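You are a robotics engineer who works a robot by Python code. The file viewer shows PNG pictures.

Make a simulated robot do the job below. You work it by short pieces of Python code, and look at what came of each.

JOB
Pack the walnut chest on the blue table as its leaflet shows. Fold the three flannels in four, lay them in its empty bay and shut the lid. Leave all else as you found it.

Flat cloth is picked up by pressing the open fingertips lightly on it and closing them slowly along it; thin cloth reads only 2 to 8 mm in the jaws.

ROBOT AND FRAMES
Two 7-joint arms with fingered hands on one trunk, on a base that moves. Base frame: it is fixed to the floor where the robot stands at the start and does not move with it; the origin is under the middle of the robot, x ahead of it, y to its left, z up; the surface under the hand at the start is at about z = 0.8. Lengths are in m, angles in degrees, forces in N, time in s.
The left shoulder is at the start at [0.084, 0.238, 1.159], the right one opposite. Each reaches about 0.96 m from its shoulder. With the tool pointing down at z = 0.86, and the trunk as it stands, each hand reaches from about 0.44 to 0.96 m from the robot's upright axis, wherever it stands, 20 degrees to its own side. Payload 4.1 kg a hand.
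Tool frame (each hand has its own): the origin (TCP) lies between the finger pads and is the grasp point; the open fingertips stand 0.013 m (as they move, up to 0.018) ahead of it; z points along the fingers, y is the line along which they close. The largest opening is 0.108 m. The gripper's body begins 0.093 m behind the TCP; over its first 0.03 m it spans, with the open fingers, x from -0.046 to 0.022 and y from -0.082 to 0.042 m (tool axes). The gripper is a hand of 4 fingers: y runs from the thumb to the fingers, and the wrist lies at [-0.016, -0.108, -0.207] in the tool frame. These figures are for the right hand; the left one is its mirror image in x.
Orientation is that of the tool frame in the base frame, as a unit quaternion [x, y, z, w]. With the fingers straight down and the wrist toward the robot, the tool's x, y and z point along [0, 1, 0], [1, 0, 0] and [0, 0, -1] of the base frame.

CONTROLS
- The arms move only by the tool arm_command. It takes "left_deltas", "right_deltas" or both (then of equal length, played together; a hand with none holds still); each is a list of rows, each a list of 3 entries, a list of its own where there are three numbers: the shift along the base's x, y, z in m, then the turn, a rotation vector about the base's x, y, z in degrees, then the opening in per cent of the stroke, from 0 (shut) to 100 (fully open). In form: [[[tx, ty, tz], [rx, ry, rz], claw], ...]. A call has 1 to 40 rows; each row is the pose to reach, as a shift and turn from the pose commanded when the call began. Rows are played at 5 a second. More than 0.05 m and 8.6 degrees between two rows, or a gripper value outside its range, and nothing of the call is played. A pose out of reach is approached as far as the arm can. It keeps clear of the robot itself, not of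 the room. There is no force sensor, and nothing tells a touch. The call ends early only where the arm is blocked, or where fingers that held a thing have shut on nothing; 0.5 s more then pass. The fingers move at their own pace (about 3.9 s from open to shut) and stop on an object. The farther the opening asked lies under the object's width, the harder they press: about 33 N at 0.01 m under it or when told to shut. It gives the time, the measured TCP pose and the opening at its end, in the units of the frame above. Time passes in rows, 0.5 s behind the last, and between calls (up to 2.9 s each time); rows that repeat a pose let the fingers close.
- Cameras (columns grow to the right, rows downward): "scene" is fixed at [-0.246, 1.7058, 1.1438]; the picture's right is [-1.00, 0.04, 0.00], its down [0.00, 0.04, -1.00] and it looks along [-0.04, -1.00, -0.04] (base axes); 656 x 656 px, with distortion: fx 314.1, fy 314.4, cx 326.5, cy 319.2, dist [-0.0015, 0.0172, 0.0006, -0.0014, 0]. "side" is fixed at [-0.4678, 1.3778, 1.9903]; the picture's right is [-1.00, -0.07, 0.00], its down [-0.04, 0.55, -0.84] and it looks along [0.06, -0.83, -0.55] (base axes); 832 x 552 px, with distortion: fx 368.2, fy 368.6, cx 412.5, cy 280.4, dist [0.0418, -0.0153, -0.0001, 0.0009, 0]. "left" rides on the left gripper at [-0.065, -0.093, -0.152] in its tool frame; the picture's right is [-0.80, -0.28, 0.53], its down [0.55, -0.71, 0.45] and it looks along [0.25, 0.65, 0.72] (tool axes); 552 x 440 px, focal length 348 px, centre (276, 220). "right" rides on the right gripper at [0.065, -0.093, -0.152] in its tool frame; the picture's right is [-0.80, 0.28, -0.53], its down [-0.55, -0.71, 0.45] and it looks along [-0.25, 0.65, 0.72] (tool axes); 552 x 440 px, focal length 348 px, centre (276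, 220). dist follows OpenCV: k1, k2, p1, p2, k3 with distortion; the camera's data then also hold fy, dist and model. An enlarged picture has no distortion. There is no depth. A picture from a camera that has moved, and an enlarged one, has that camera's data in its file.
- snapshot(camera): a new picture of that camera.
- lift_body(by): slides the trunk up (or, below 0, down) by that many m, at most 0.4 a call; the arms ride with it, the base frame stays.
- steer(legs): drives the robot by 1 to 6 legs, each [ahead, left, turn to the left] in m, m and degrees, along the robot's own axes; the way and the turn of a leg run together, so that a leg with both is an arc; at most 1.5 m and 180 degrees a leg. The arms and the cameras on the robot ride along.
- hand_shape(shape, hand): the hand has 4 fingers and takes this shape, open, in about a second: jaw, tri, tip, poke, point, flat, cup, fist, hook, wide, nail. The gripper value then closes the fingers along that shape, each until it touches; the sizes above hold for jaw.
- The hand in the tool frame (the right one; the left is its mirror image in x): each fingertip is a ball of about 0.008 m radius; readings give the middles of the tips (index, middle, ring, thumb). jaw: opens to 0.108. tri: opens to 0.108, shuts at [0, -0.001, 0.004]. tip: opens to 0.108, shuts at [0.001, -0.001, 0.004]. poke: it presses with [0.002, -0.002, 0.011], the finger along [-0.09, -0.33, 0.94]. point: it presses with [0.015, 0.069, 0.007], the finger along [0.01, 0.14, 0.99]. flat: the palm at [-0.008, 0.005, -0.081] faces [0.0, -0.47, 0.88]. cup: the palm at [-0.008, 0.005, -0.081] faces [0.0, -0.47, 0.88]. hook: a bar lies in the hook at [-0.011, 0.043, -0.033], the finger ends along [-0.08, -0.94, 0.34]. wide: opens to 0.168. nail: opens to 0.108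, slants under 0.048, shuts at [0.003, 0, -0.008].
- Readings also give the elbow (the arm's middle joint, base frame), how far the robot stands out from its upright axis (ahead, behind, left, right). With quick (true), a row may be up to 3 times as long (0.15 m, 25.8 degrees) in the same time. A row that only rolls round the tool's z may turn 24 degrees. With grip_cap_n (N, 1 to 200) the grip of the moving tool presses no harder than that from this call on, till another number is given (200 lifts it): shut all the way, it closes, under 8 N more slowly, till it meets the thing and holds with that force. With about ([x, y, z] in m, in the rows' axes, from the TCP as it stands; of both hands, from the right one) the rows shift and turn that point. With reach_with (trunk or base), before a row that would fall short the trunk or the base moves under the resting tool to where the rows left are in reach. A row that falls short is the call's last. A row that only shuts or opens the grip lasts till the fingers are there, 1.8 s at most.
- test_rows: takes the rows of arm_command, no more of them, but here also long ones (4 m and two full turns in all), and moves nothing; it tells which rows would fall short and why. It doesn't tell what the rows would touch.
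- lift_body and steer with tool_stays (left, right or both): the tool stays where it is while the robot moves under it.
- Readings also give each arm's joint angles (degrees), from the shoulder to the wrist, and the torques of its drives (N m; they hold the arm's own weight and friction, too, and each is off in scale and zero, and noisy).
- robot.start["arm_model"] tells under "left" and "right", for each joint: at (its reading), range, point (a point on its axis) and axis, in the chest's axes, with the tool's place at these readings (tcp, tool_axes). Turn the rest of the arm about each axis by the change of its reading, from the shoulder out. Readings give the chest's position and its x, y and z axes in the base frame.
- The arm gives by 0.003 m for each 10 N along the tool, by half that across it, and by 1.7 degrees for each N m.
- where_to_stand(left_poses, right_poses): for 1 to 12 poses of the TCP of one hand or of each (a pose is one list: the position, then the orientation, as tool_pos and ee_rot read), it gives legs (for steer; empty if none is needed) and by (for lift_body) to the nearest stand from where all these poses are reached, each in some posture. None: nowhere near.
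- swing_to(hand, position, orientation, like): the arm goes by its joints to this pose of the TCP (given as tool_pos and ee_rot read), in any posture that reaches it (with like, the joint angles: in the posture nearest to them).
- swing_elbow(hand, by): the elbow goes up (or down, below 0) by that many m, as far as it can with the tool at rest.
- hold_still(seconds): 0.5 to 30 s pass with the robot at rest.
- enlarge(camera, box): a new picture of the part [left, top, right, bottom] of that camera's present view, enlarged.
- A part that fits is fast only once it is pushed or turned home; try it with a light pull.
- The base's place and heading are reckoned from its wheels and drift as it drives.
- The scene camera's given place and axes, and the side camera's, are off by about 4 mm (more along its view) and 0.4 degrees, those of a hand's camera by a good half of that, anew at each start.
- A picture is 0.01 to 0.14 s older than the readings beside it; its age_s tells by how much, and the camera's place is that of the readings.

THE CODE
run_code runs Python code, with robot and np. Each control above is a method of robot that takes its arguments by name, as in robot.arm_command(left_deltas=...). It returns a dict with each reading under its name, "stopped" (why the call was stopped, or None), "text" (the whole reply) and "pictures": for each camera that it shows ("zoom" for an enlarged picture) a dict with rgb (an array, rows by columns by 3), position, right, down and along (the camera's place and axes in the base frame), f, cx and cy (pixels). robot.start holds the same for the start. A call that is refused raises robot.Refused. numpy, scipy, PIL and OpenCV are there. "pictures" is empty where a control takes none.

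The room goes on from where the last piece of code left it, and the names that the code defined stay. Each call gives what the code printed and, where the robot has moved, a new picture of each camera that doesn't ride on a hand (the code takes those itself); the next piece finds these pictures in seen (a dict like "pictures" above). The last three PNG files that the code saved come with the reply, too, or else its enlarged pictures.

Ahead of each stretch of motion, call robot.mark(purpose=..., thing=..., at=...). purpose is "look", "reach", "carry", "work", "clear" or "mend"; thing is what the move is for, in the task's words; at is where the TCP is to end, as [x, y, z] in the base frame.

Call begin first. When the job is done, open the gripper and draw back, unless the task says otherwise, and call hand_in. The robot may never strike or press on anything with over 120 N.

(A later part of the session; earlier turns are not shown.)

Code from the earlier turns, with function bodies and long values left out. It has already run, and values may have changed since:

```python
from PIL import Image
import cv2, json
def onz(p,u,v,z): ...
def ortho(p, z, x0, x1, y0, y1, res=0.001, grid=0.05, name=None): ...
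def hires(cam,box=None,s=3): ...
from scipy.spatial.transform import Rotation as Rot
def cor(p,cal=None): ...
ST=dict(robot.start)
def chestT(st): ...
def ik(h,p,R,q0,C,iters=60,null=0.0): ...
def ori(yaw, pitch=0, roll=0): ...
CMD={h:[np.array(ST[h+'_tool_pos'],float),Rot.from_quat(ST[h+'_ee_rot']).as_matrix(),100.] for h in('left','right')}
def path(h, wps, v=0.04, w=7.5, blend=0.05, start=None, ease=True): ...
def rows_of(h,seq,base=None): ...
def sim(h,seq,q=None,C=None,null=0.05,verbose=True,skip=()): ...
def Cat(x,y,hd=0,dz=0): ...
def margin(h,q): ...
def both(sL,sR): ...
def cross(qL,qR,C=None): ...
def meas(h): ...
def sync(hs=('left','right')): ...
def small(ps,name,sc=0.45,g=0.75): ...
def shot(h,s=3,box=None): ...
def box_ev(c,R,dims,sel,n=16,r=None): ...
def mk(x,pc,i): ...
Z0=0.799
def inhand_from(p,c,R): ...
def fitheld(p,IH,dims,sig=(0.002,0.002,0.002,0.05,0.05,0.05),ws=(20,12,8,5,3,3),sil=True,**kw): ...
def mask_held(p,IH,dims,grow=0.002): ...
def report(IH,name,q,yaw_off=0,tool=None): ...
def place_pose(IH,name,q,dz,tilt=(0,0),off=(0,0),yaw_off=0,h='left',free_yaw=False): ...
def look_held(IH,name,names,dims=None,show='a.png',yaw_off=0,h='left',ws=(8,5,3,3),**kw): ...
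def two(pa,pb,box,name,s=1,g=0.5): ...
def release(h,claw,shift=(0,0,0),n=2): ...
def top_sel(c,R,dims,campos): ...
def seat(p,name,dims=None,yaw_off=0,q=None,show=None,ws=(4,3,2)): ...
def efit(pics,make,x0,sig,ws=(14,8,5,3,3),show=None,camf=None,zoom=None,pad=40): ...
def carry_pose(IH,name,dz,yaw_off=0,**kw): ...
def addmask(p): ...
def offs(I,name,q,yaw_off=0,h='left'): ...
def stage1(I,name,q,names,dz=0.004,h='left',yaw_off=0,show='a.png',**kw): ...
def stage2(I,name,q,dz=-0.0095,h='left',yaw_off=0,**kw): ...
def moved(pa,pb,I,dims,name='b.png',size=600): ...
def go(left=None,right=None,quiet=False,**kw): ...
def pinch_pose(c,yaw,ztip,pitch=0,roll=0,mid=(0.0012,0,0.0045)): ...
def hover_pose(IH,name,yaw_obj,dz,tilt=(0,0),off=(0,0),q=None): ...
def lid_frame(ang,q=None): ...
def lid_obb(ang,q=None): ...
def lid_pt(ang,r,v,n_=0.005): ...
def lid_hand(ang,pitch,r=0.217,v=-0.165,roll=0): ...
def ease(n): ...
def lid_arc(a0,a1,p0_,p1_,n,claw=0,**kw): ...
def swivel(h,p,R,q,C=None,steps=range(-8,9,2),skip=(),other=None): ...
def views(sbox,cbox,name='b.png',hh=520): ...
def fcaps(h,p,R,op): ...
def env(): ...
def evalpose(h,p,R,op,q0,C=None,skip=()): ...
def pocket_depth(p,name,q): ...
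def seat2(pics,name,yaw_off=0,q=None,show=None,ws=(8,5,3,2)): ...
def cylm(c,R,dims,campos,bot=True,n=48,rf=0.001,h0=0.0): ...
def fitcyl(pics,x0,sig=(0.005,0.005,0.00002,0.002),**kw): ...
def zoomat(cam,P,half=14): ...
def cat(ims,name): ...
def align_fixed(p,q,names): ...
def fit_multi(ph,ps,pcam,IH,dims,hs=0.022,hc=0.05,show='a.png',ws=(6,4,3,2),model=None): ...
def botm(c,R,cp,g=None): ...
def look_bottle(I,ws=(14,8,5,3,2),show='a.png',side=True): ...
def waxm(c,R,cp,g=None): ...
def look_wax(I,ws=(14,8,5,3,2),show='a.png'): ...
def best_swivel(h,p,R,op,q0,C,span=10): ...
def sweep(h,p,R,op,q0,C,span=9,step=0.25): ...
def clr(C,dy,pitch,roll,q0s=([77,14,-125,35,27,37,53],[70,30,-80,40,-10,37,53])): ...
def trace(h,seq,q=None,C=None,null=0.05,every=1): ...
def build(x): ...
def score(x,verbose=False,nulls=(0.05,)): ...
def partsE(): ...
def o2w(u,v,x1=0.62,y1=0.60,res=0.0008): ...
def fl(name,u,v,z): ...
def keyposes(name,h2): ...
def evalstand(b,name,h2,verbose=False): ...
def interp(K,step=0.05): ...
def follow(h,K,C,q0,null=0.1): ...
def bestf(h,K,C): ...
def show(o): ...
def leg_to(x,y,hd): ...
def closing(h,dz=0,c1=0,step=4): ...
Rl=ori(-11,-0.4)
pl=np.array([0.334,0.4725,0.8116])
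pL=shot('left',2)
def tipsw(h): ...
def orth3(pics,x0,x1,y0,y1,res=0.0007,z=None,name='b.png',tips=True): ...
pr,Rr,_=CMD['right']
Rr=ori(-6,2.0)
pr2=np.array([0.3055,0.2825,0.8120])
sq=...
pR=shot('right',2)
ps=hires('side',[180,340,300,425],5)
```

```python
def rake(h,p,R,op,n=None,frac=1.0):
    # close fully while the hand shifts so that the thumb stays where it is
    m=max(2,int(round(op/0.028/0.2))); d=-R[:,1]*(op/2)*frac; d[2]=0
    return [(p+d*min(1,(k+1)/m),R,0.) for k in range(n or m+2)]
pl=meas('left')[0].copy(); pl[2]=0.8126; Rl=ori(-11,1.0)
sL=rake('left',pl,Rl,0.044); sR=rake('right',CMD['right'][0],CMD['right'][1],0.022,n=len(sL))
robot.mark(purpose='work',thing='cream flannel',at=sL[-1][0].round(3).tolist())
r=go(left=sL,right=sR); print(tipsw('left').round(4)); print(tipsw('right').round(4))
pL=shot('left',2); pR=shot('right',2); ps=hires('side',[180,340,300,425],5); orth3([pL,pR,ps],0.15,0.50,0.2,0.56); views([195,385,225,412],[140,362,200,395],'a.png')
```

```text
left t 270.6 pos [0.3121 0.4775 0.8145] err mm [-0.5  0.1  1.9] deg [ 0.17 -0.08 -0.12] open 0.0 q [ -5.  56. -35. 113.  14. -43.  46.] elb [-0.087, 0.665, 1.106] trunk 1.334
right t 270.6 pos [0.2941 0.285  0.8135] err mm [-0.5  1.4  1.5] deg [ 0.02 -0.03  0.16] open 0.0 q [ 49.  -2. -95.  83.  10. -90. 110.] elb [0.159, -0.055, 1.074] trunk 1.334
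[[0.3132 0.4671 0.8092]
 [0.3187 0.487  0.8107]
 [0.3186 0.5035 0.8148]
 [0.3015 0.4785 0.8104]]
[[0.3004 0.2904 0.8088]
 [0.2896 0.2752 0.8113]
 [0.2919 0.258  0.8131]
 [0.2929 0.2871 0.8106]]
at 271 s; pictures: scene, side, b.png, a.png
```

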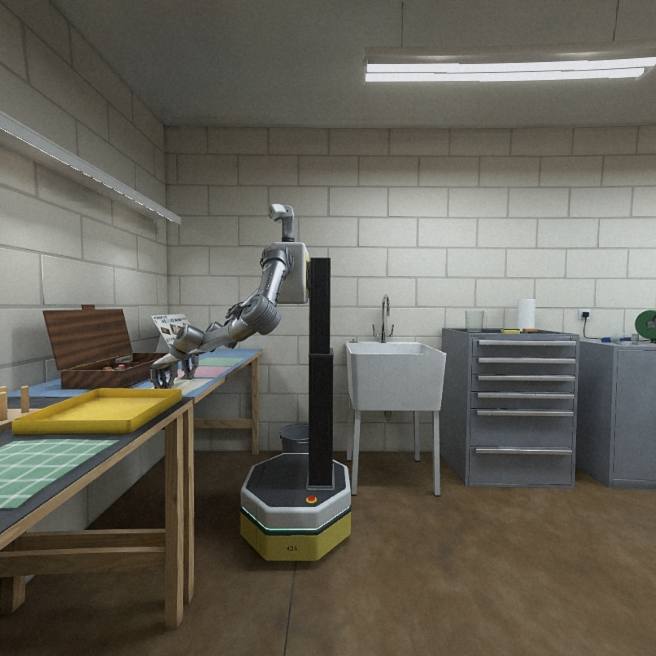

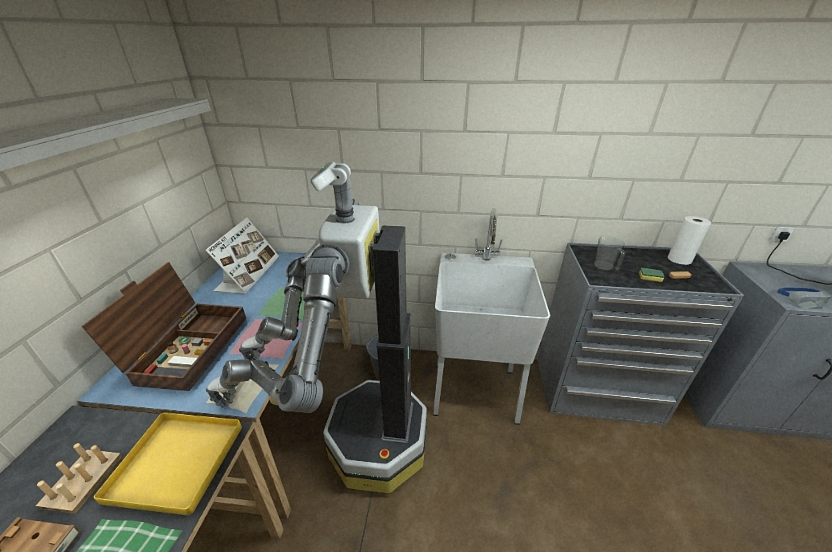

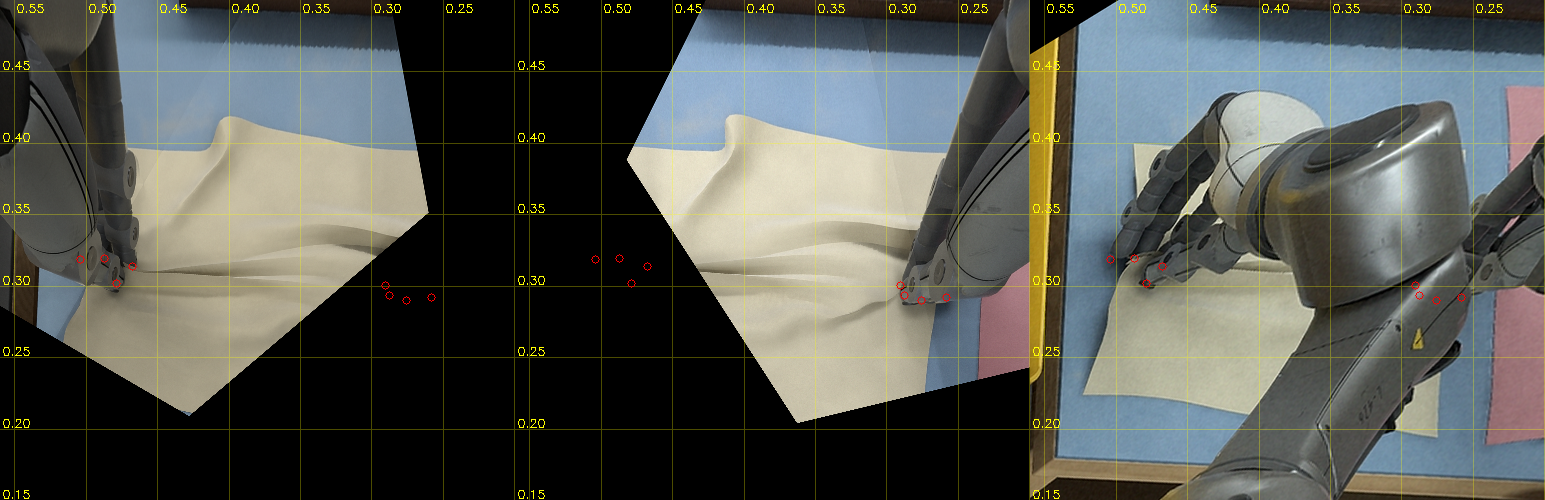

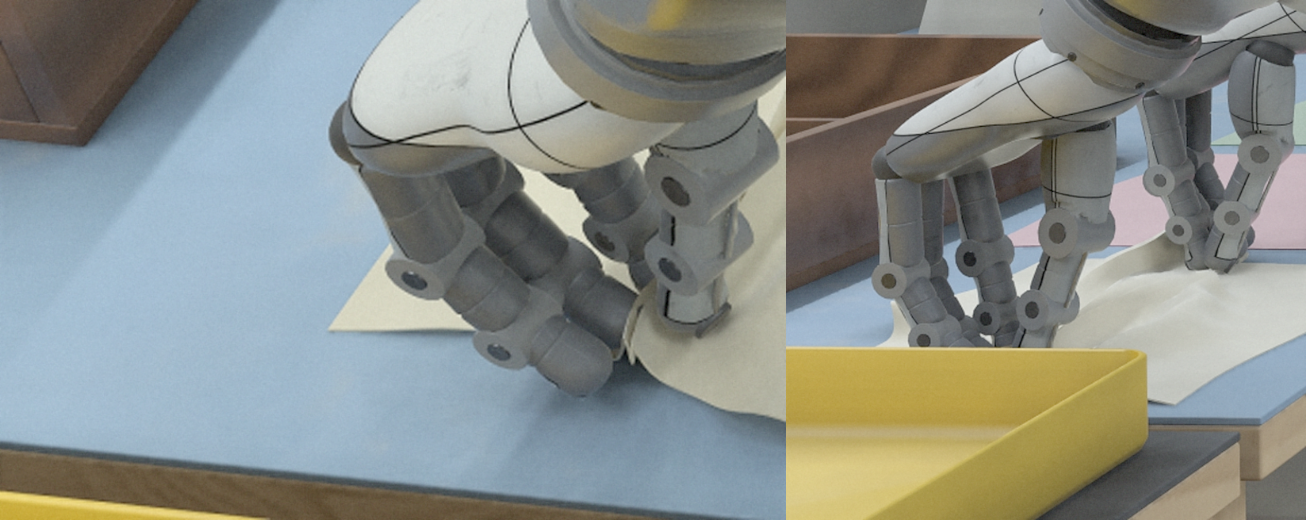

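```python
C=chestT(ST); qL=np.radians(ST['left_joint angles']); qR=np.radians(ST['right_joint angles'])
def pair(c,yaw,half,z,pitch=0,toe=0,roll=0):
    a=np.radians(yaw); n=np.array([-np.sin(a),np.cos(a)]); c=np.array(c[:2],float)
    return {'left':(np.r_[c+half*n,z],ori(yaw-toe,pitch,-roll)),'right':(np.r_[c-half*n,z],ori(yaw+toe,pitch,roll))}
def follow2(Ks,C,q0):
    out={}; 
    for h in('left','right'):
        q=q0[h].copy(); qs=[]; em=0
        for a,b in zip(Ks[:-1],Ks[1:]):
            rv=Rot.from_matrix(b[h][1]@a[h][1].T).as_rotvec()
            for s in np.linspace(0,1,7)[1:]:
                q,e=ik(h,a[h][0]+s*(b[h][0]-a[h][0]),Rot.from_rotvec(rv*s).as_matrix()@a[h][1],q,C,iters=12,null=0.1); qs.append(q); em=max(em,e)
        out[h]=qs; out[h+'e']=em; out[h+'m']=min(margin(h,a) for a in qs)
    out['cr']=cross(out['left'],out['right'],C); return out
def sh2(o): return 'L e%.3f m%2d %s  R e%.3f m%2d %s cr %.3f %s'%(o['lefte'],o['leftm'],np.degrees(o['left'][-1]).round(0).astype(int),o['righte'],o['rightm'],np.degrees(o['right'][-1]).round(0).astype(int),o['cr'][0],o['cr'][1:3])
c0=np.array([0.32,0.385])
for yaw in(45,60,75,85,-50,-70,-90):
    for sgn in(-1,1):
        d=np.array([np.cos(np.radians(yaw)),np.sin(np.radians(yaw))])*sgn
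        Ks=[pair((0.303,0.381),-5,0.097,0.815),pair((0.31,0.38),-5,0.097,0.92),pair(c0-0.02*d,(yaw-5)/2,0.097,0.92),pair(c0-0.06*d,yaw,0.097,0.91,-5*sgn),pair(c0+0.04*d,yaw,0.097,0.82,-20*sgn)]
        print(yaw,sgn,sh2(follow2(Ks,C,{'left':qL,'right':qR})))
print()
for yaw in(-45,-30,-15,0,20,40):
    Ks=[pair((0.303,0.381),-5,0.097,0.85),pair(c0,yaw,0.042,0.813,1,10),pair(c0,yaw,0.042,0.94,1,10),pair((0.66,0.058),-3,0.042,0.96,10,10),pair((0.60,0.06),-3,0.042,0.83,20,10)]
    print('F2',yaw,sh2(follow2(Ks,C,{'left':qL,'right':qR})))
```

```text
45 -1 L e0.000 m14 [-16  26 -39 112 -48 -84  93]  R e0.000 m15 [ 41  12 -85  80 -14 -34  72] cr 0.017 ('cam', 'cam')
45 1 L e0.000 m 4 [  0  44 -26 115  21 -90  83]  R e0.005 m 1 [ 73 -22 -98  24  84 -48  18] cr 0.017 ('cam', 'cam')
60 -1 L e0.000 m 5 [-18   4 -28 106 -61 -86  89]  R e0.000 m15 [ 44  11 -82  74   9 -19  44] cr 0.014 ('cam', 'cam')
60 1 L e0.011 m 1 [  -2    0    7  112  -14 -100   52]  R e0.105 m 1 [ 74 -19 -96  23  89 -47   0] cr 0.014 ('cam', 'cam')
75 -1 L e0.000 m 1 [-14  -8 -22  98 -69 -93  93]  R e0.000 m15 [ 58   9 -92  68  62  -8   2] cr 0.010 ('cam', 'cam')
75 1 L e0.014 m 1 [  -3   -6    8  113  -22 -103   62]  R e0.155 m 1 [ 74 -18 -92  22  90 -49 -16] cr 0.009 ('cam', 'cam')
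85 -1 L e0.008 m 1 [  -9  -14  -19   92  -71 -100   99]  R e0.000 m 5 [ 56   1 -69  54 100 -31 -57] cr 0.007 ('cam', 'cam')
85 1 L e0.015 m 1 [  -3   -9    7  114  -26 -104   71]  R e0.145 m 3 [ 73 -17 -89  27  88 -51 -25] cr 0.007 ('cam', 'cam')
-50 -1 L e0.000 m16 [  7  63 -33  95 112 -26 -64]  R e0.262 m 1 [  53  -22 -112   44   39 -114  152] cr 0.014 ('wrist', 'cam')
-50 1 L e0.000 m16 [ 38  54 -61  93  63 -56  -3]  R e0.000 m 2 [ 59  -4 -91  81  48 -93 149] cr 0.013 ('wrist', 'cam')
-70 -1 L e0.000 m16 [ 18  54 -28  79 116 -54 -81]  R e0.444 m 1 [  59  -22 -115   28   63 -114  164] cr 0.012 ('cam', 'cam')
-70 1 L e0.000 m16 [ 43  51 -66  91  71 -57 -22]  R e0.140 m 1 [  50  -11  -83   76   41 -103  163] cr 0.010 ('cam', 'cam')
-90 -1 L e0.000 m16 [ 31  46 -32  61 116 -75 -95]  R e0.523 m 1 [  70  -22 -114   16   87 -114  165] cr -0.005 ('cam', 'cam')
-90 1 L e0.000 m16 [ 45  48 -67  91  75 -61 -40]  R e0.268 m 1 [  36  -22  -69   64   22 -110  168] cr -0.013 ('wrist', 'wrist')

F2 -45 L e0.000 m22 [ 42  11 -58  52 -14 -34  74]  R e0.048 m 1 [ 50  23 -81  58 -10 -33  97] cr -0.040 ('cam', 'cam')
F2 -30 L e0.000 m19 [ 41  10 -55  52 -15 -34  72]  R e0.000 m 5 [ 49  22 -78  57 -10 -33  94] cr -0.040 ('cam', 'cam')
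F2 -15 L e0.000 m15 [ 41  10 -54  52 -15 -34  71]  R e0.000 m11 [ 47  21 -75  57 -11 -33  90] cr -0.040 ('cam', 'cam')
F2 0 L e0.000 m12 [ 41  10 -54  52 -15 -34  71]  R e0.000 m16 [ 46  21 -72  57 -11 -33  87] cr -0.040 ('cam', 'cam')
F2 20 L e0.000 m10 [ 41   9 -53  52 -15 -34  70]  R e0.000 m21 [ 45  20 -69  57 -11 -33  85] cr -0.040 ('cam', 'cam')
F2 40 L e0.000 m11 [ 39   7 -48  52 -16 -33  65]  R e0.000 m23 [ 45  20 -69  57 -11 -33  84] cr -0.040 ('cam', 'cam')
at 271 s; pictures: none, as the robot has not moved
```

```python
sync(); CMD['left'][2]=0; CMD['right'][2]=0
pl,Rl,_=CMD['left']; pr,Rr,_=CMD['right']; cm=(pl+pr)/2; half=np.linalg.norm((pl-pr)[:2])/2; print(cm,half)
K1=pair((cm[0]+0.005,cm[1]),-5.3,half,0.86,1); K2=pair((0.34,0.38),-5,half+0.001,0.925,3); K3=pair((0.40,0.376),-4,half+0.001,0.94,8)
S={h:path(h,[(K1[h][0],K1[h][1],0,0.012),(K2[h][0],K2[h][1],0,0.018),(K3[h][0],K3[h][1],0,0.015)]) for h in('left','right')}
print(len(S['left']),len(S['right'])); a=sim('left',S['left']); b=sim('right',S['right']); print(cross(a,b))
robot.mark(purpose='work',thing='cream flannel',at=K3['left'][0].round(3).tolist())
r=go(**S)
pL=shot('left',2); pR=shot('right',2); small([pL,pR],'a.png',0.6); views([160,345,260,410],[110,335,200,400],'b.png')
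```

```text
[0.3031  0.38125 0.814  ] 0.09666986345288794
14 15
left 14 rows ikerr 0.0 q [  7.  59. -30. 118.  19. -55.  51.] elbow [-0.02  0.67  1.13] {'table': (0.006, 'fm', 0), 'tray': (0.027, 'fr', 0)}
right 15 rows ikerr 0.0 q [ 63.   3. -87.  88.  17. -91. 104.] elbow [ 0.22 -0.06  1.15] {'table': (0.004, 'fi', 0)}
(np.float64(0.022176027196480184), 'cam', 'cam', 4)
left t 274.6 pos [0.4065 0.4737 0.9371] err mm [-0.3  0.3 -2.9] deg [-0.22 -0.11  0.09] open 0.0 q [  6.  58. -28. 119.  19. -56.  51.] elb [-0.026, 0.668, 1.121] trunk 1.333
right t 274.6 pos [0.3939 0.2772 0.9387] err mm [ 0.7 -1.4 -1.3] deg [-0.1   0.13 -0.32] open 0.0 q [ 61.   3. -86.  89.  14. -92. 102.] elb [0.216, -0.068, 1.141] trunk 1.333
at 275 s; pictures: scene, side, a.png, b.png
```

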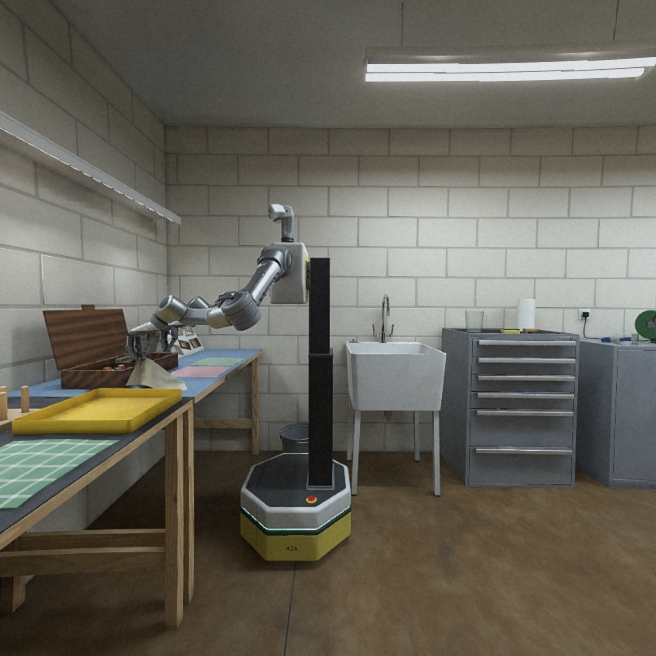

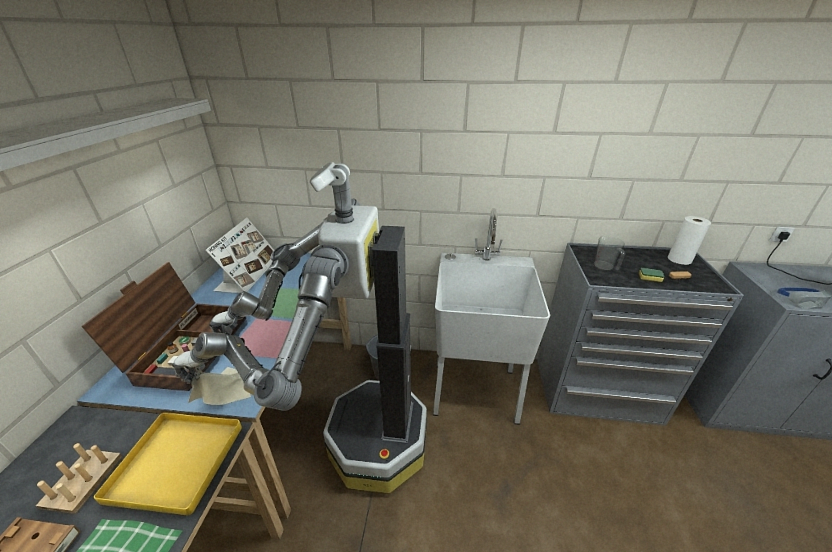

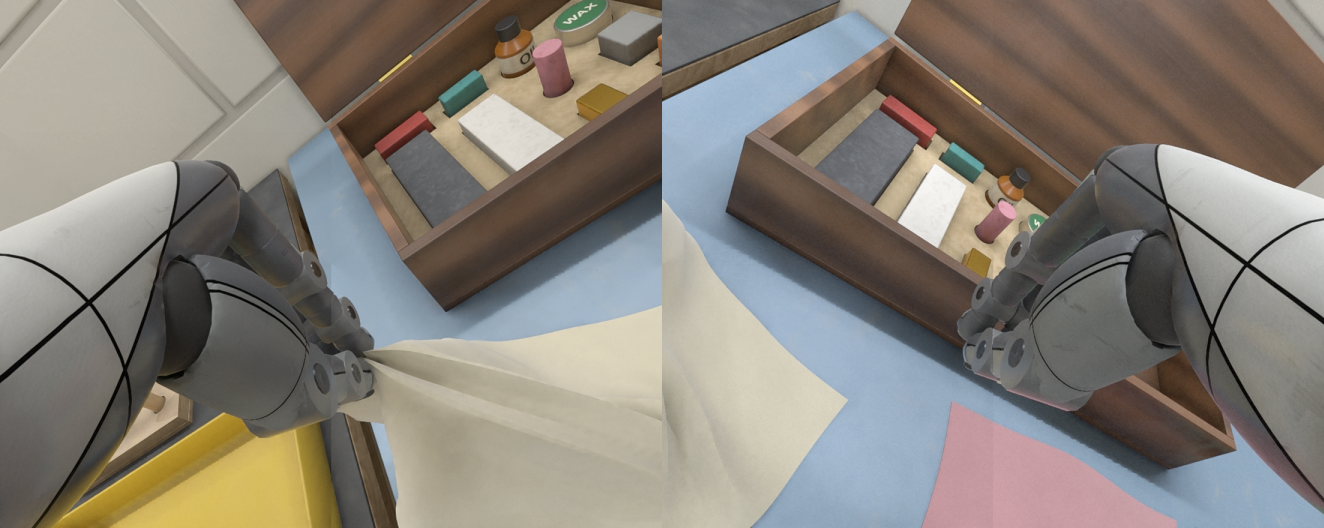

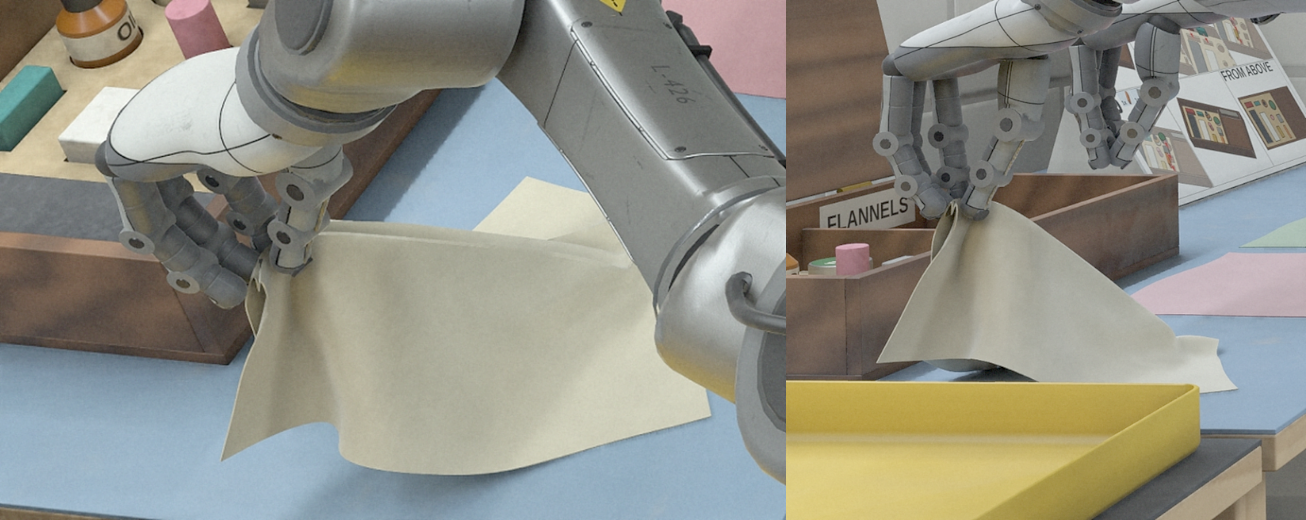

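```python
ps=hires('side',[160,335,290,425],6); pc_=hires('scene',[115,340,215,400],6)
orth3([pL,pR,ps],0.15,0.50,0.2,0.56); small([pL,pR],'a.png',0.7)
Image.fromarray(np.concatenate([cv2.resize(ps['rgb'],(780,540)),cv2.resize(pc_['rgb'],(900,540))],1)).save('c.png')
```

```text
at 275 s; pictures: b.png, a.png, c.png
```

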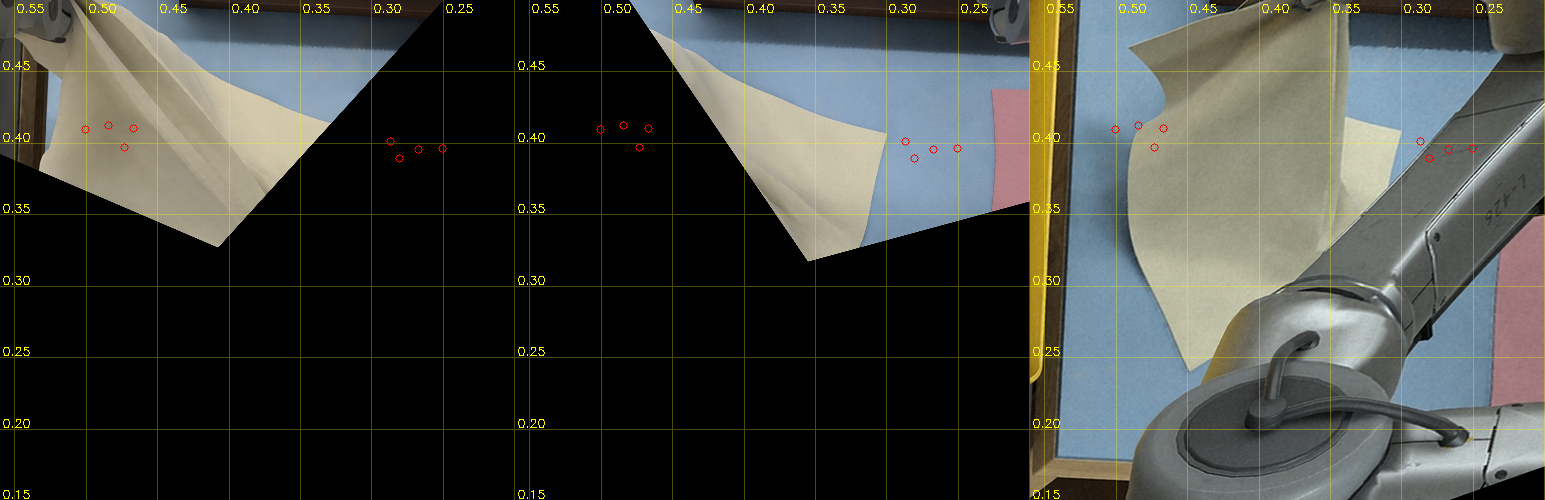

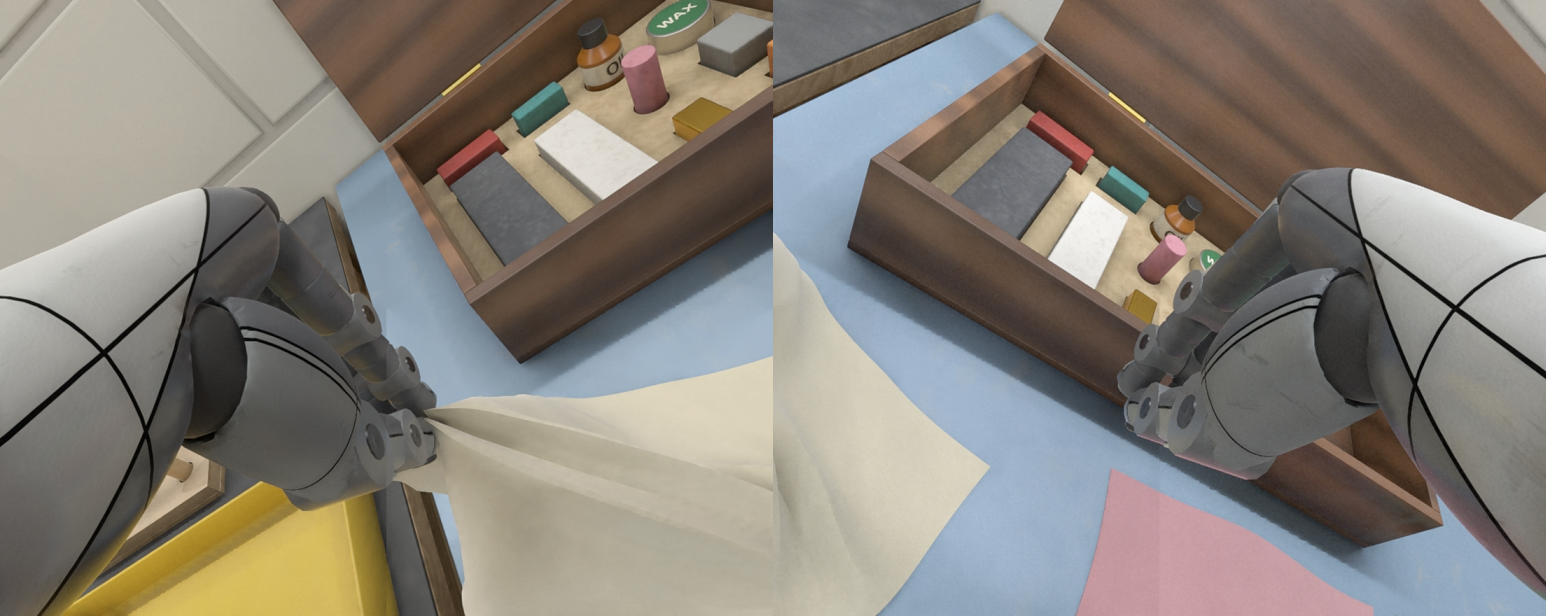

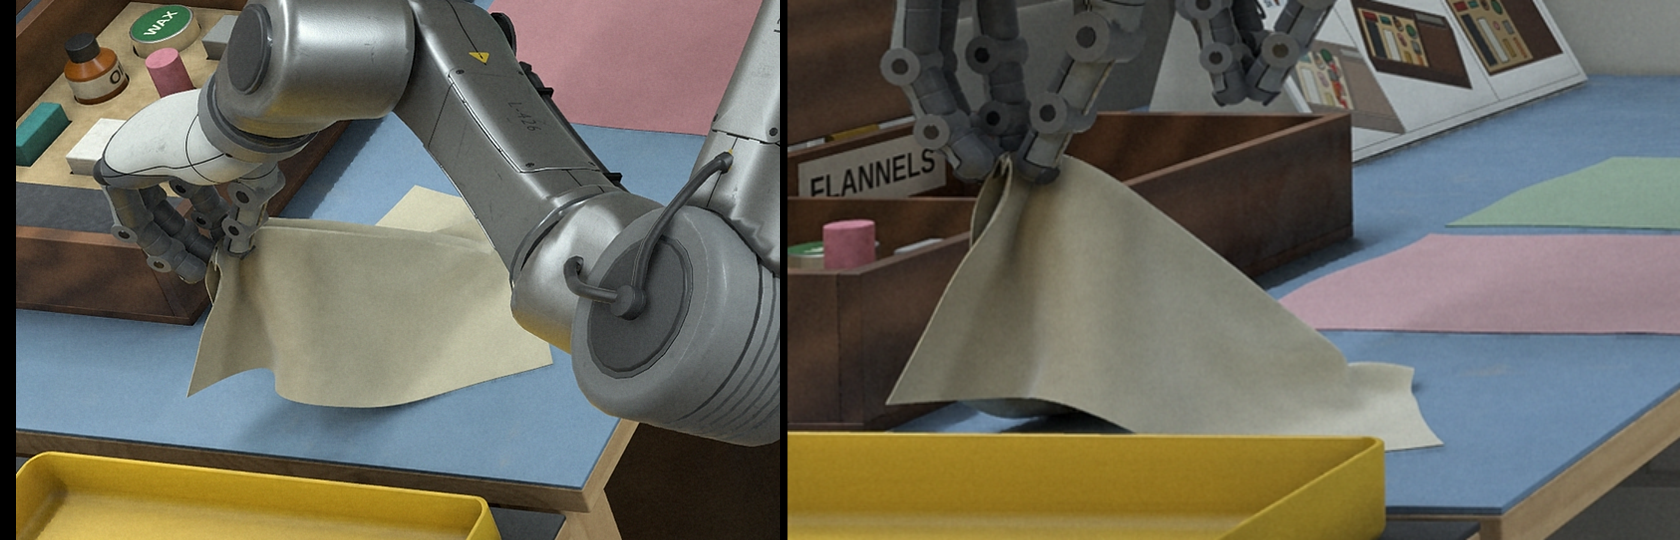

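```python
C=chestT(ST); qL=np.radians(ST['left_joint angles']); qR=np.radians(ST['right_joint angles'])
B=cor(pc_); k=pc_['rgb'].shape[1]/900
for z in(0.801,0.81,0.82): print(z,[onz(B,(u-780)*k,v*k,z).round(3)[:2] for u,v in((1443,445),(1412,368),(1350,368))])
for yaw in(-15,-25,-35,-42):
    pt=np.array([0.312,0.362,0.812]); Rt=ori(yaw,0.5)
    sq=path('right',[(pt+[0,-0.02,0.09],Rt,72),(pt,Rt,72,0.01)]); print(yaw); b=sim('right',sq); print('   cross',cross([qL]*len(b),b),'margin',min(margin('right',a) for a in b)); 
    print('   ',robot.test_rows(right_deltas=rows_of('right',sq))['text'][:400].split('\n')[0])
Image.fromarray(pc_['rgb'][300:,300:]).resize((600,120)).save('a.png')
```

```text
0.801 [array([0.238, 0.451]), array([0.307, 0.311]), array([0.337, 0.31 ])]
0.81 [array([0.225, 0.484]), array([0.292, 0.347]), array([0.322, 0.347])]
0.82 [array([0.211, 0.52 ]), array([0.276, 0.388]), array([0.304, 0.388])]
-15
right 14 rows ikerr 0.0 q [ 56. -17. -97.  60.  23. -86. 117.] elbow [0.15 0.05 1.11] {'table': (0.0, 'fi', 13)}
   cross (np.float64(-0.02376049349505813), 'wrist', 'cam', 3) margin 5.533089948363021
    right hand would fall short: row 4, 5, 6, 7, 12, 13, 14 (row 4: the arm would meet the other arm; short by 0.015 m and 2.0 degrees; the last pose is in reach with the trunk moved by -0.05 m; with reach_with the robot looks for a place from which the rows are in reach)
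-25
right 15 rows ikerr 0.0 q [ 58. -21. -98.  54.  28. -89. 125.] elbow [0.14 0.08 1.12] {'table': (0.0, 'fi', 14)}
   cross (np.float64(-0.01931426828733065), 'wrist', 'cam', 3) margin 1.7089742639239003
    right hand would fall short: row 4, 5, 6, 7, 8, 9, 10, 11, 12, 13, 14, 15 (row 4: the arm would meet the other arm; short by 0.017 m and 3.0 degrees; the last pose is in reach with the trunk moved by -0.2 m; with reach_with the robot looks for a place from which the rows are in reach)
-35
right 16 rows ikerr 0.0656 q [  61.  -22. -100.   48.   37.  -90.  132.] elbow [0.14 0.08 1.13] {'table': (0.0, 'fi', 15)}
   cross (np.float64(-0.03444108498260205), 'wrist', 'wrist', 9) margin 1.1459155902616476
    right hand would fall short: row 4, 5, 6, 7, 8, 9, 10, 11, 12, 13, 14, 15, 16 (row 4: the arm would meet the other arm; short by 0.005 m and 1.0 degrees; the last pose is in reach with the trunk moved by -0.25 m; with reach_with the robot looks for a place from which the rows are in reach)
-42
right 17 rows ikerr 0.1169 q [  63.  -22. -102.   44.   44.  -91.  137.] elbow [0.15 0.08 1.14] {'table': (0.0, 'fi', 16)}
   cross (np.float64(-0.04456626945292484), 'wrist', 'wrist', 9) margin 1.1459155902616476
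    right hand would fall short: row 5, 6, 7, 8, 9, 10, 11, 12, 13, 14, 15, 16, 17 (row 5: the arm would meet the other arm; short by 0.013 m and 5.0 degrees; no clear posture reaches the last pose from here; it does with the base 0.071 m ahead and 0.071 to the left; it does with the tool turned by [15.0, 1.0, 0.0] degrees about the base axes; with reach_with the robot looks for a place from which the
at 275 s; pictures: scene, side, a.png
```

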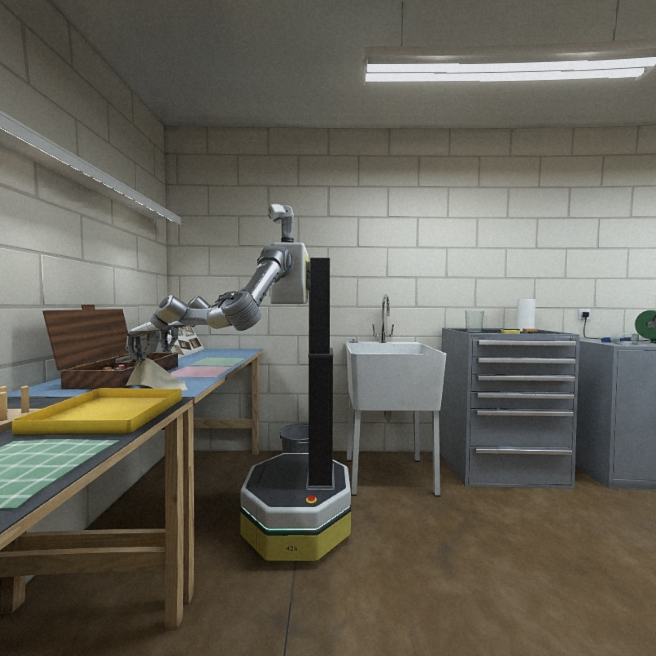

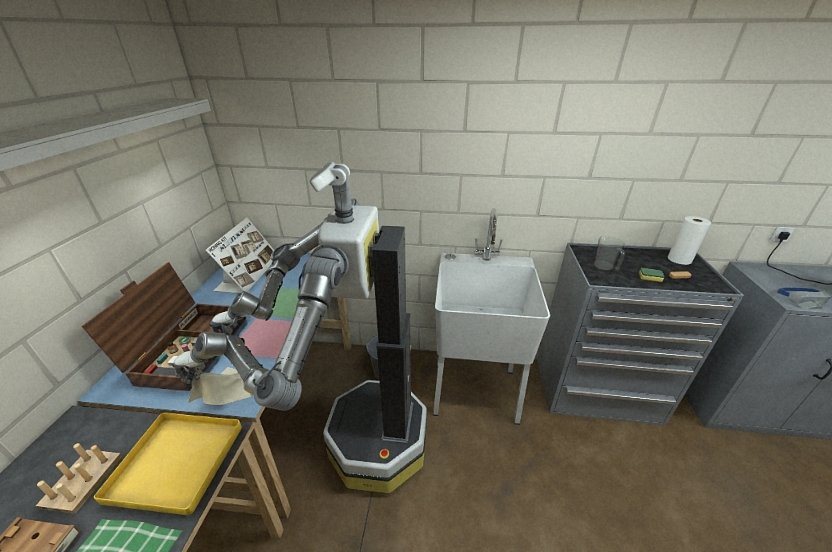

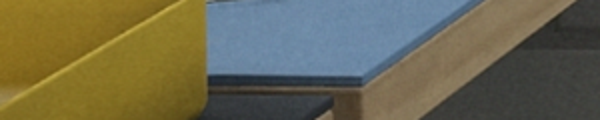

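```python
robot.mark(purpose='mend',thing='cream flannel',at=[0.295,0.505,0.915])
sL=path('left',[((0.35,0.50,0.928),ori(-5,4),0,0.012),((0.295,0.505,0.915),ori(0,2),0,0.012)])
sR=path('right',[((0.27,0.25,0.92),ori(5,1),72,0.012)])
sL,sR=both(sL,sR); a=sim('left',sL); b=sim('right',sR); print(cross(a,b))
r=go(left=sL,right=sR)
def lookall(x0=0.15,x1=0.50,y0=0.2,y1=0.56,sb=[160,335,290,425],cb=[115,340,215,400],hands=True):
    global pL,pR,ps,pc_
    ps=hires('side',sb,6); pc_=hires('scene',cb,6); pL=shot('left',2); pR=shot('right',2)
    orth3([pL,pR,ps],x0,x1,y0,y1)
    if hands: small([pL,pR],'a.png',0.7)
    f=lambda a:cv2.resize(a,(int(a.shape[1]*540/a.shape[0]),540))
    Image.fromarray(np.concatenate([f(ps['rgb']),f(pc_['rgb'])],1)).save('c.png')
lookall()
```

```text
left 13 rows ikerr 0.0 q [-11.  64. -24. 128.  16. -57.  57.] elbow [-0.11  0.7   1.15] {}
right 13 rows ikerr 0.0 q [ 60.   9. -94. 110.  18. -96. 108.] elbow [ 0.22 -0.11  1.14] {}
(np.float64(0.025834694348271906), 'cam', 'cam', 0)
left t 277.6 pos [0.2949 0.5056 0.9123] err mm [-0.1  0.6 -2.7] deg [-0.25 -0.03  0.16] open 0.0 q [-11.  63. -24. 129.  16. -56.  56.] elb [-0.113, 0.694, 1.15] trunk 1.333
right t 277.6 pos [0.2706 0.2487 0.9185] err mm [ 0.6 -1.3 -1.5] deg [-0.04  0.02 -0.22] open 0.0512 q [ 54.   9. -90. 109.  13. -99. 102.] elb [0.196, -0.116, 1.106] trunk 1.333
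at 278 s; pictures: scene, side, b.png, a.png, c.png
```

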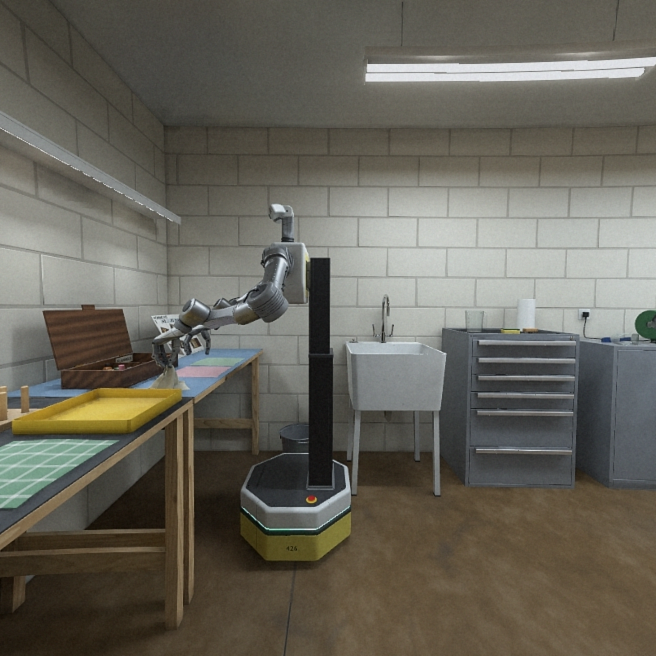

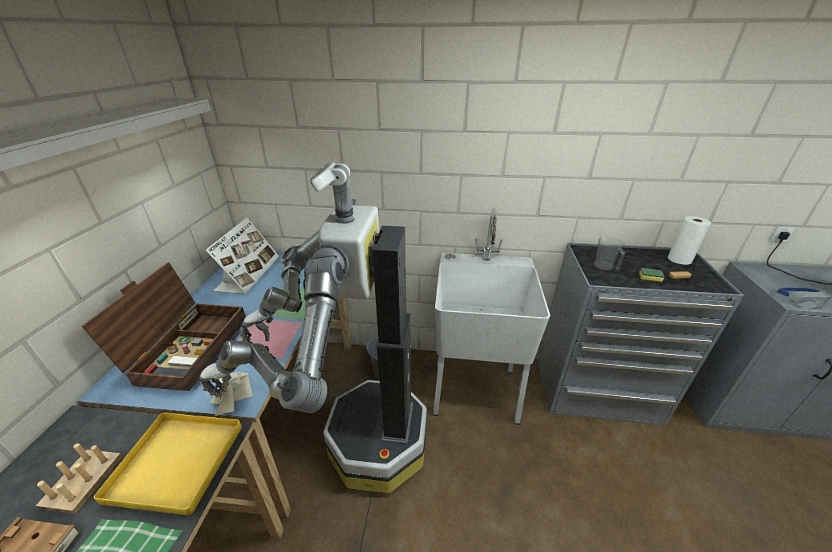

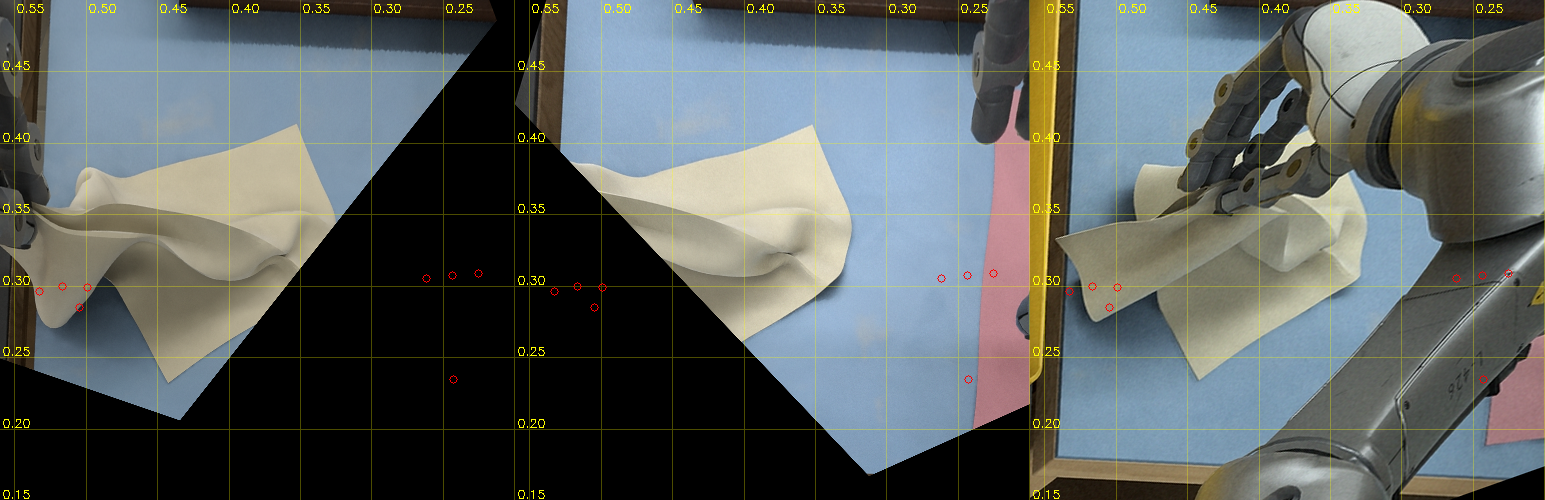

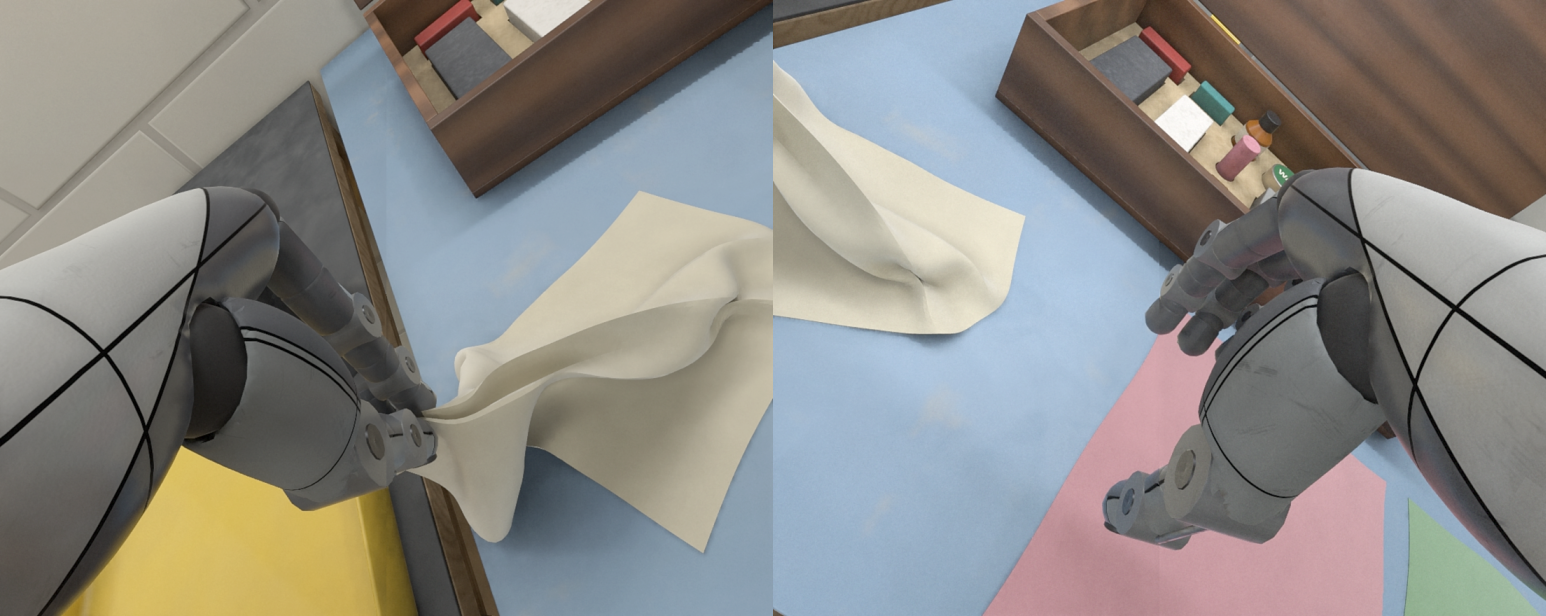

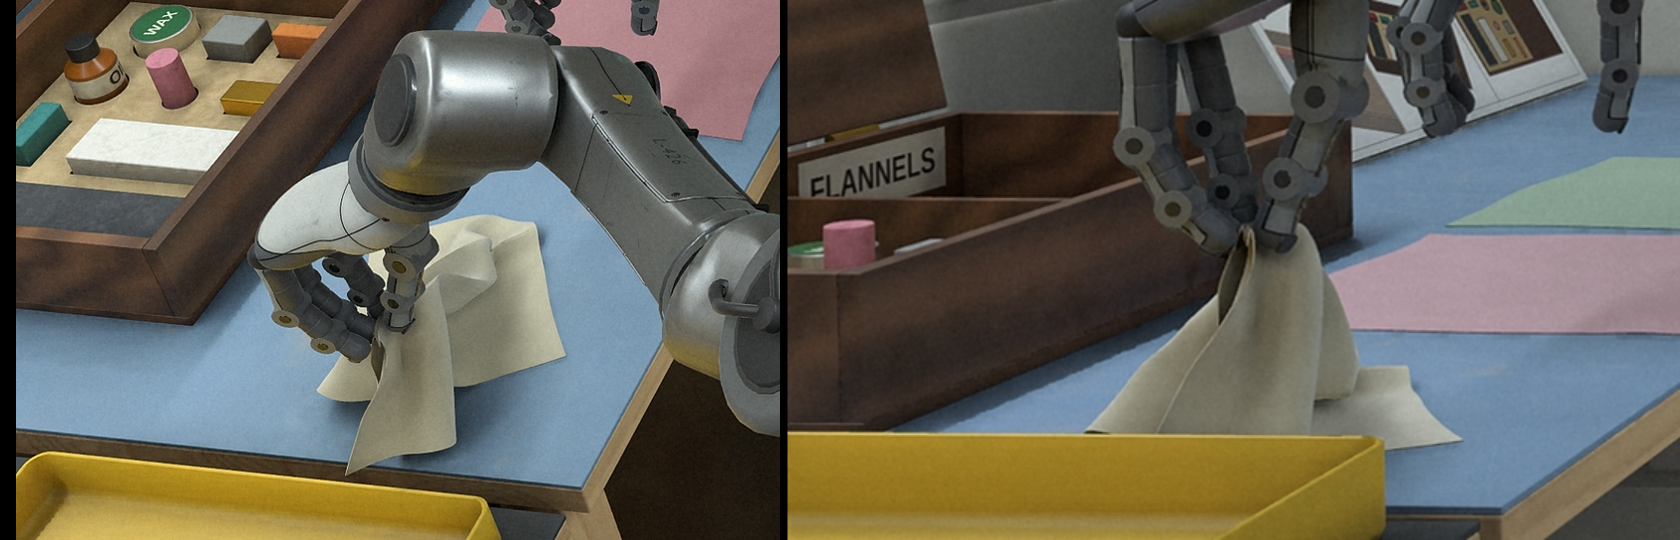

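```python
qL=np.radians(ST['left_joint angles']); qR=np.radians(ST['right_joint angles']); sync(); CMD['left'][2]=0; CMD['right'][2]=72
pt=np.array([0.312,0.366,0.812]); pl=CMD['left'][0]
for b in [(-0.18,0.12,-3,0.18),(-0.18,0.12,-3,0.10),(-0.18,0.22,-3,0.18),(-0.18,0.27,-3,0.18),(-0.2,0.27,-3,0.14)]:
    Cb=Cat(*b); print(b)
    for yaw in(-20,-32):
        q2,e2=ik('right',pt,ori(yaw,0),qR,Cb,iters=100,null=0.1); o=[]
        for lo in[(-35,0,0),(-35,0,-20),(-55,10,-10),(-20,0,-30),(-55,20,0)]:
            q1,e1=ik('left',pl,ori(*lo),qL,Cb,iters=100,null=0.1); o.append('%s m%d cr%.3f'%(lo,margin('left',q1),cross([q1],[q2],Cb)[0]))
        print('  ',yaw,round(e2,3),np.degrees(q2).round(0),'m',round(margin('right',q2)),o)
print(ori(0,0,-20)[:,2])
```

```text
(-0.18, 0.12, -3, 0.18)
   -20 0.0 [ 55. -20. -96.  56.  23. -88. 120.] m 3 ['(-35, 0, 0) m20 cr0.038', '(-35, 0, -20) m30 cr0.066', '(-55, 10, -10) m40 cr0.047', '(-20, 0, -30) m31 cr0.078', '(-55, 20, 0) m36 cr0.034']
   -32 0.057 [ 59. -22. -99.  49.  33. -90. 130.] m 1 ['(-35, 0, 0) m20 cr0.023', '(-35, 0, -20) m30 cr0.047', '(-55, 10, -10) m40 cr0.038', '(-20, 0, -30) m31 cr0.064', '(-55, 20, 0) m36 cr0.040']
(-0.18, 0.12, -3, 0.1)
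   -20 0.0 [ 69. -15. -95.  73.  36. -96. 126.] m 8 ['(-35, 0, 0) m12 cr0.038', '(-35, 0, -20) m24 cr0.066', '(-55, 10, -10) m27 cr0.047', '(-20, 0, -30) m24 cr0.078', '(-55, 20, 0) m28 cr0.034']
   -32 0.0 [ 72. -19. -96.  67.  44. -98. 136.] m 4 ['(-35, 0, 0) m12 cr0.019', '(-35, 0, -20) m24 cr0.042', '(-55, 10, -10) m27 cr0.026', '(-20, 0, -30) m24 cr0.055', '(-55, 20, 0) m28 cr0.016']
(-0.18, 0.22, -3, 0.18)
   -20 0.0 [ 44.  -4. -88.  78.   8. -96. 113.] m 19 ['(-35, 0, 0) m13 cr0.038', '(-35, 0, -20) m20 cr0.066', '(-55, 10, -10) m20 cr0.047', '(-20, 0, -30) m21 cr0.078', '(-55, 20, 0) m24 cr0.034']
   -32 0.0 [  44.   -8.  -85.   73.   10. -102.  121.] m 13 ['(-35, 0, 0) m13 cr0.019', '(-35, 0, -20) m20 cr0.042', '(-55, 10, -10) m20 cr0.026', '(-20, 0, -30) m21 cr0.055', '(-55, 20, 0) m24 cr0.016']
(-0.18, 0.27, -3, 0.18)
   -20 0.0 [ 41.   3. -85.  86.   4. -97. 110.] m 18 ['(-35, 0, 0) m11 cr0.038', '(-35, 0, -20) m17 cr0.066', '(-55, 10, -10) m18 cr0.047', '(-20, 0, -30) m18 cr0.078', '(-55, 20, 0) m20 cr0.034']
   -32 0.0 [  38.   -2.  -81.   81.    3. -104.  116.] m 11 ['(-35, 0, 0) m11 cr0.019', '(-35, 0, -20) m17 cr0.042', '(-55, 10, -10) m18 cr0.026', '(-20, 0, -30) m18 cr0.055', '(-55, 20, 0) m20 cr0.016']
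(-0.2, 0.27, -3, 0.14)
   -20 0.0 [  50.    5.  -88.   91.   14. -100.  115.] m 15 ['(-35, 0, 0) m9 cr0.038', '(-35, 0, -20) m16 cr0.066', '(-55, 10, -10) m16 cr0.047', '(-20, 0, -30) m16 cr0.078', '(-55, 20, 0) m17 cr0.034']
   -32 0.0 [  49.    1.  -86.   87.   17. -106.  123.] m 9 ['(-35, 0, 0) m9 cr0.019', '(-35, 0, -20) m16 cr0.042', '(-55, 10, -10) m16 cr0.026', '(-20, 0, -30) m16 cr0.055', '(-55, 20, 0) m17 cr0.016']
[ 0.         -0.34202014 -0.93969262]
at 278 s; pictures: none, as the robot has not moved
```

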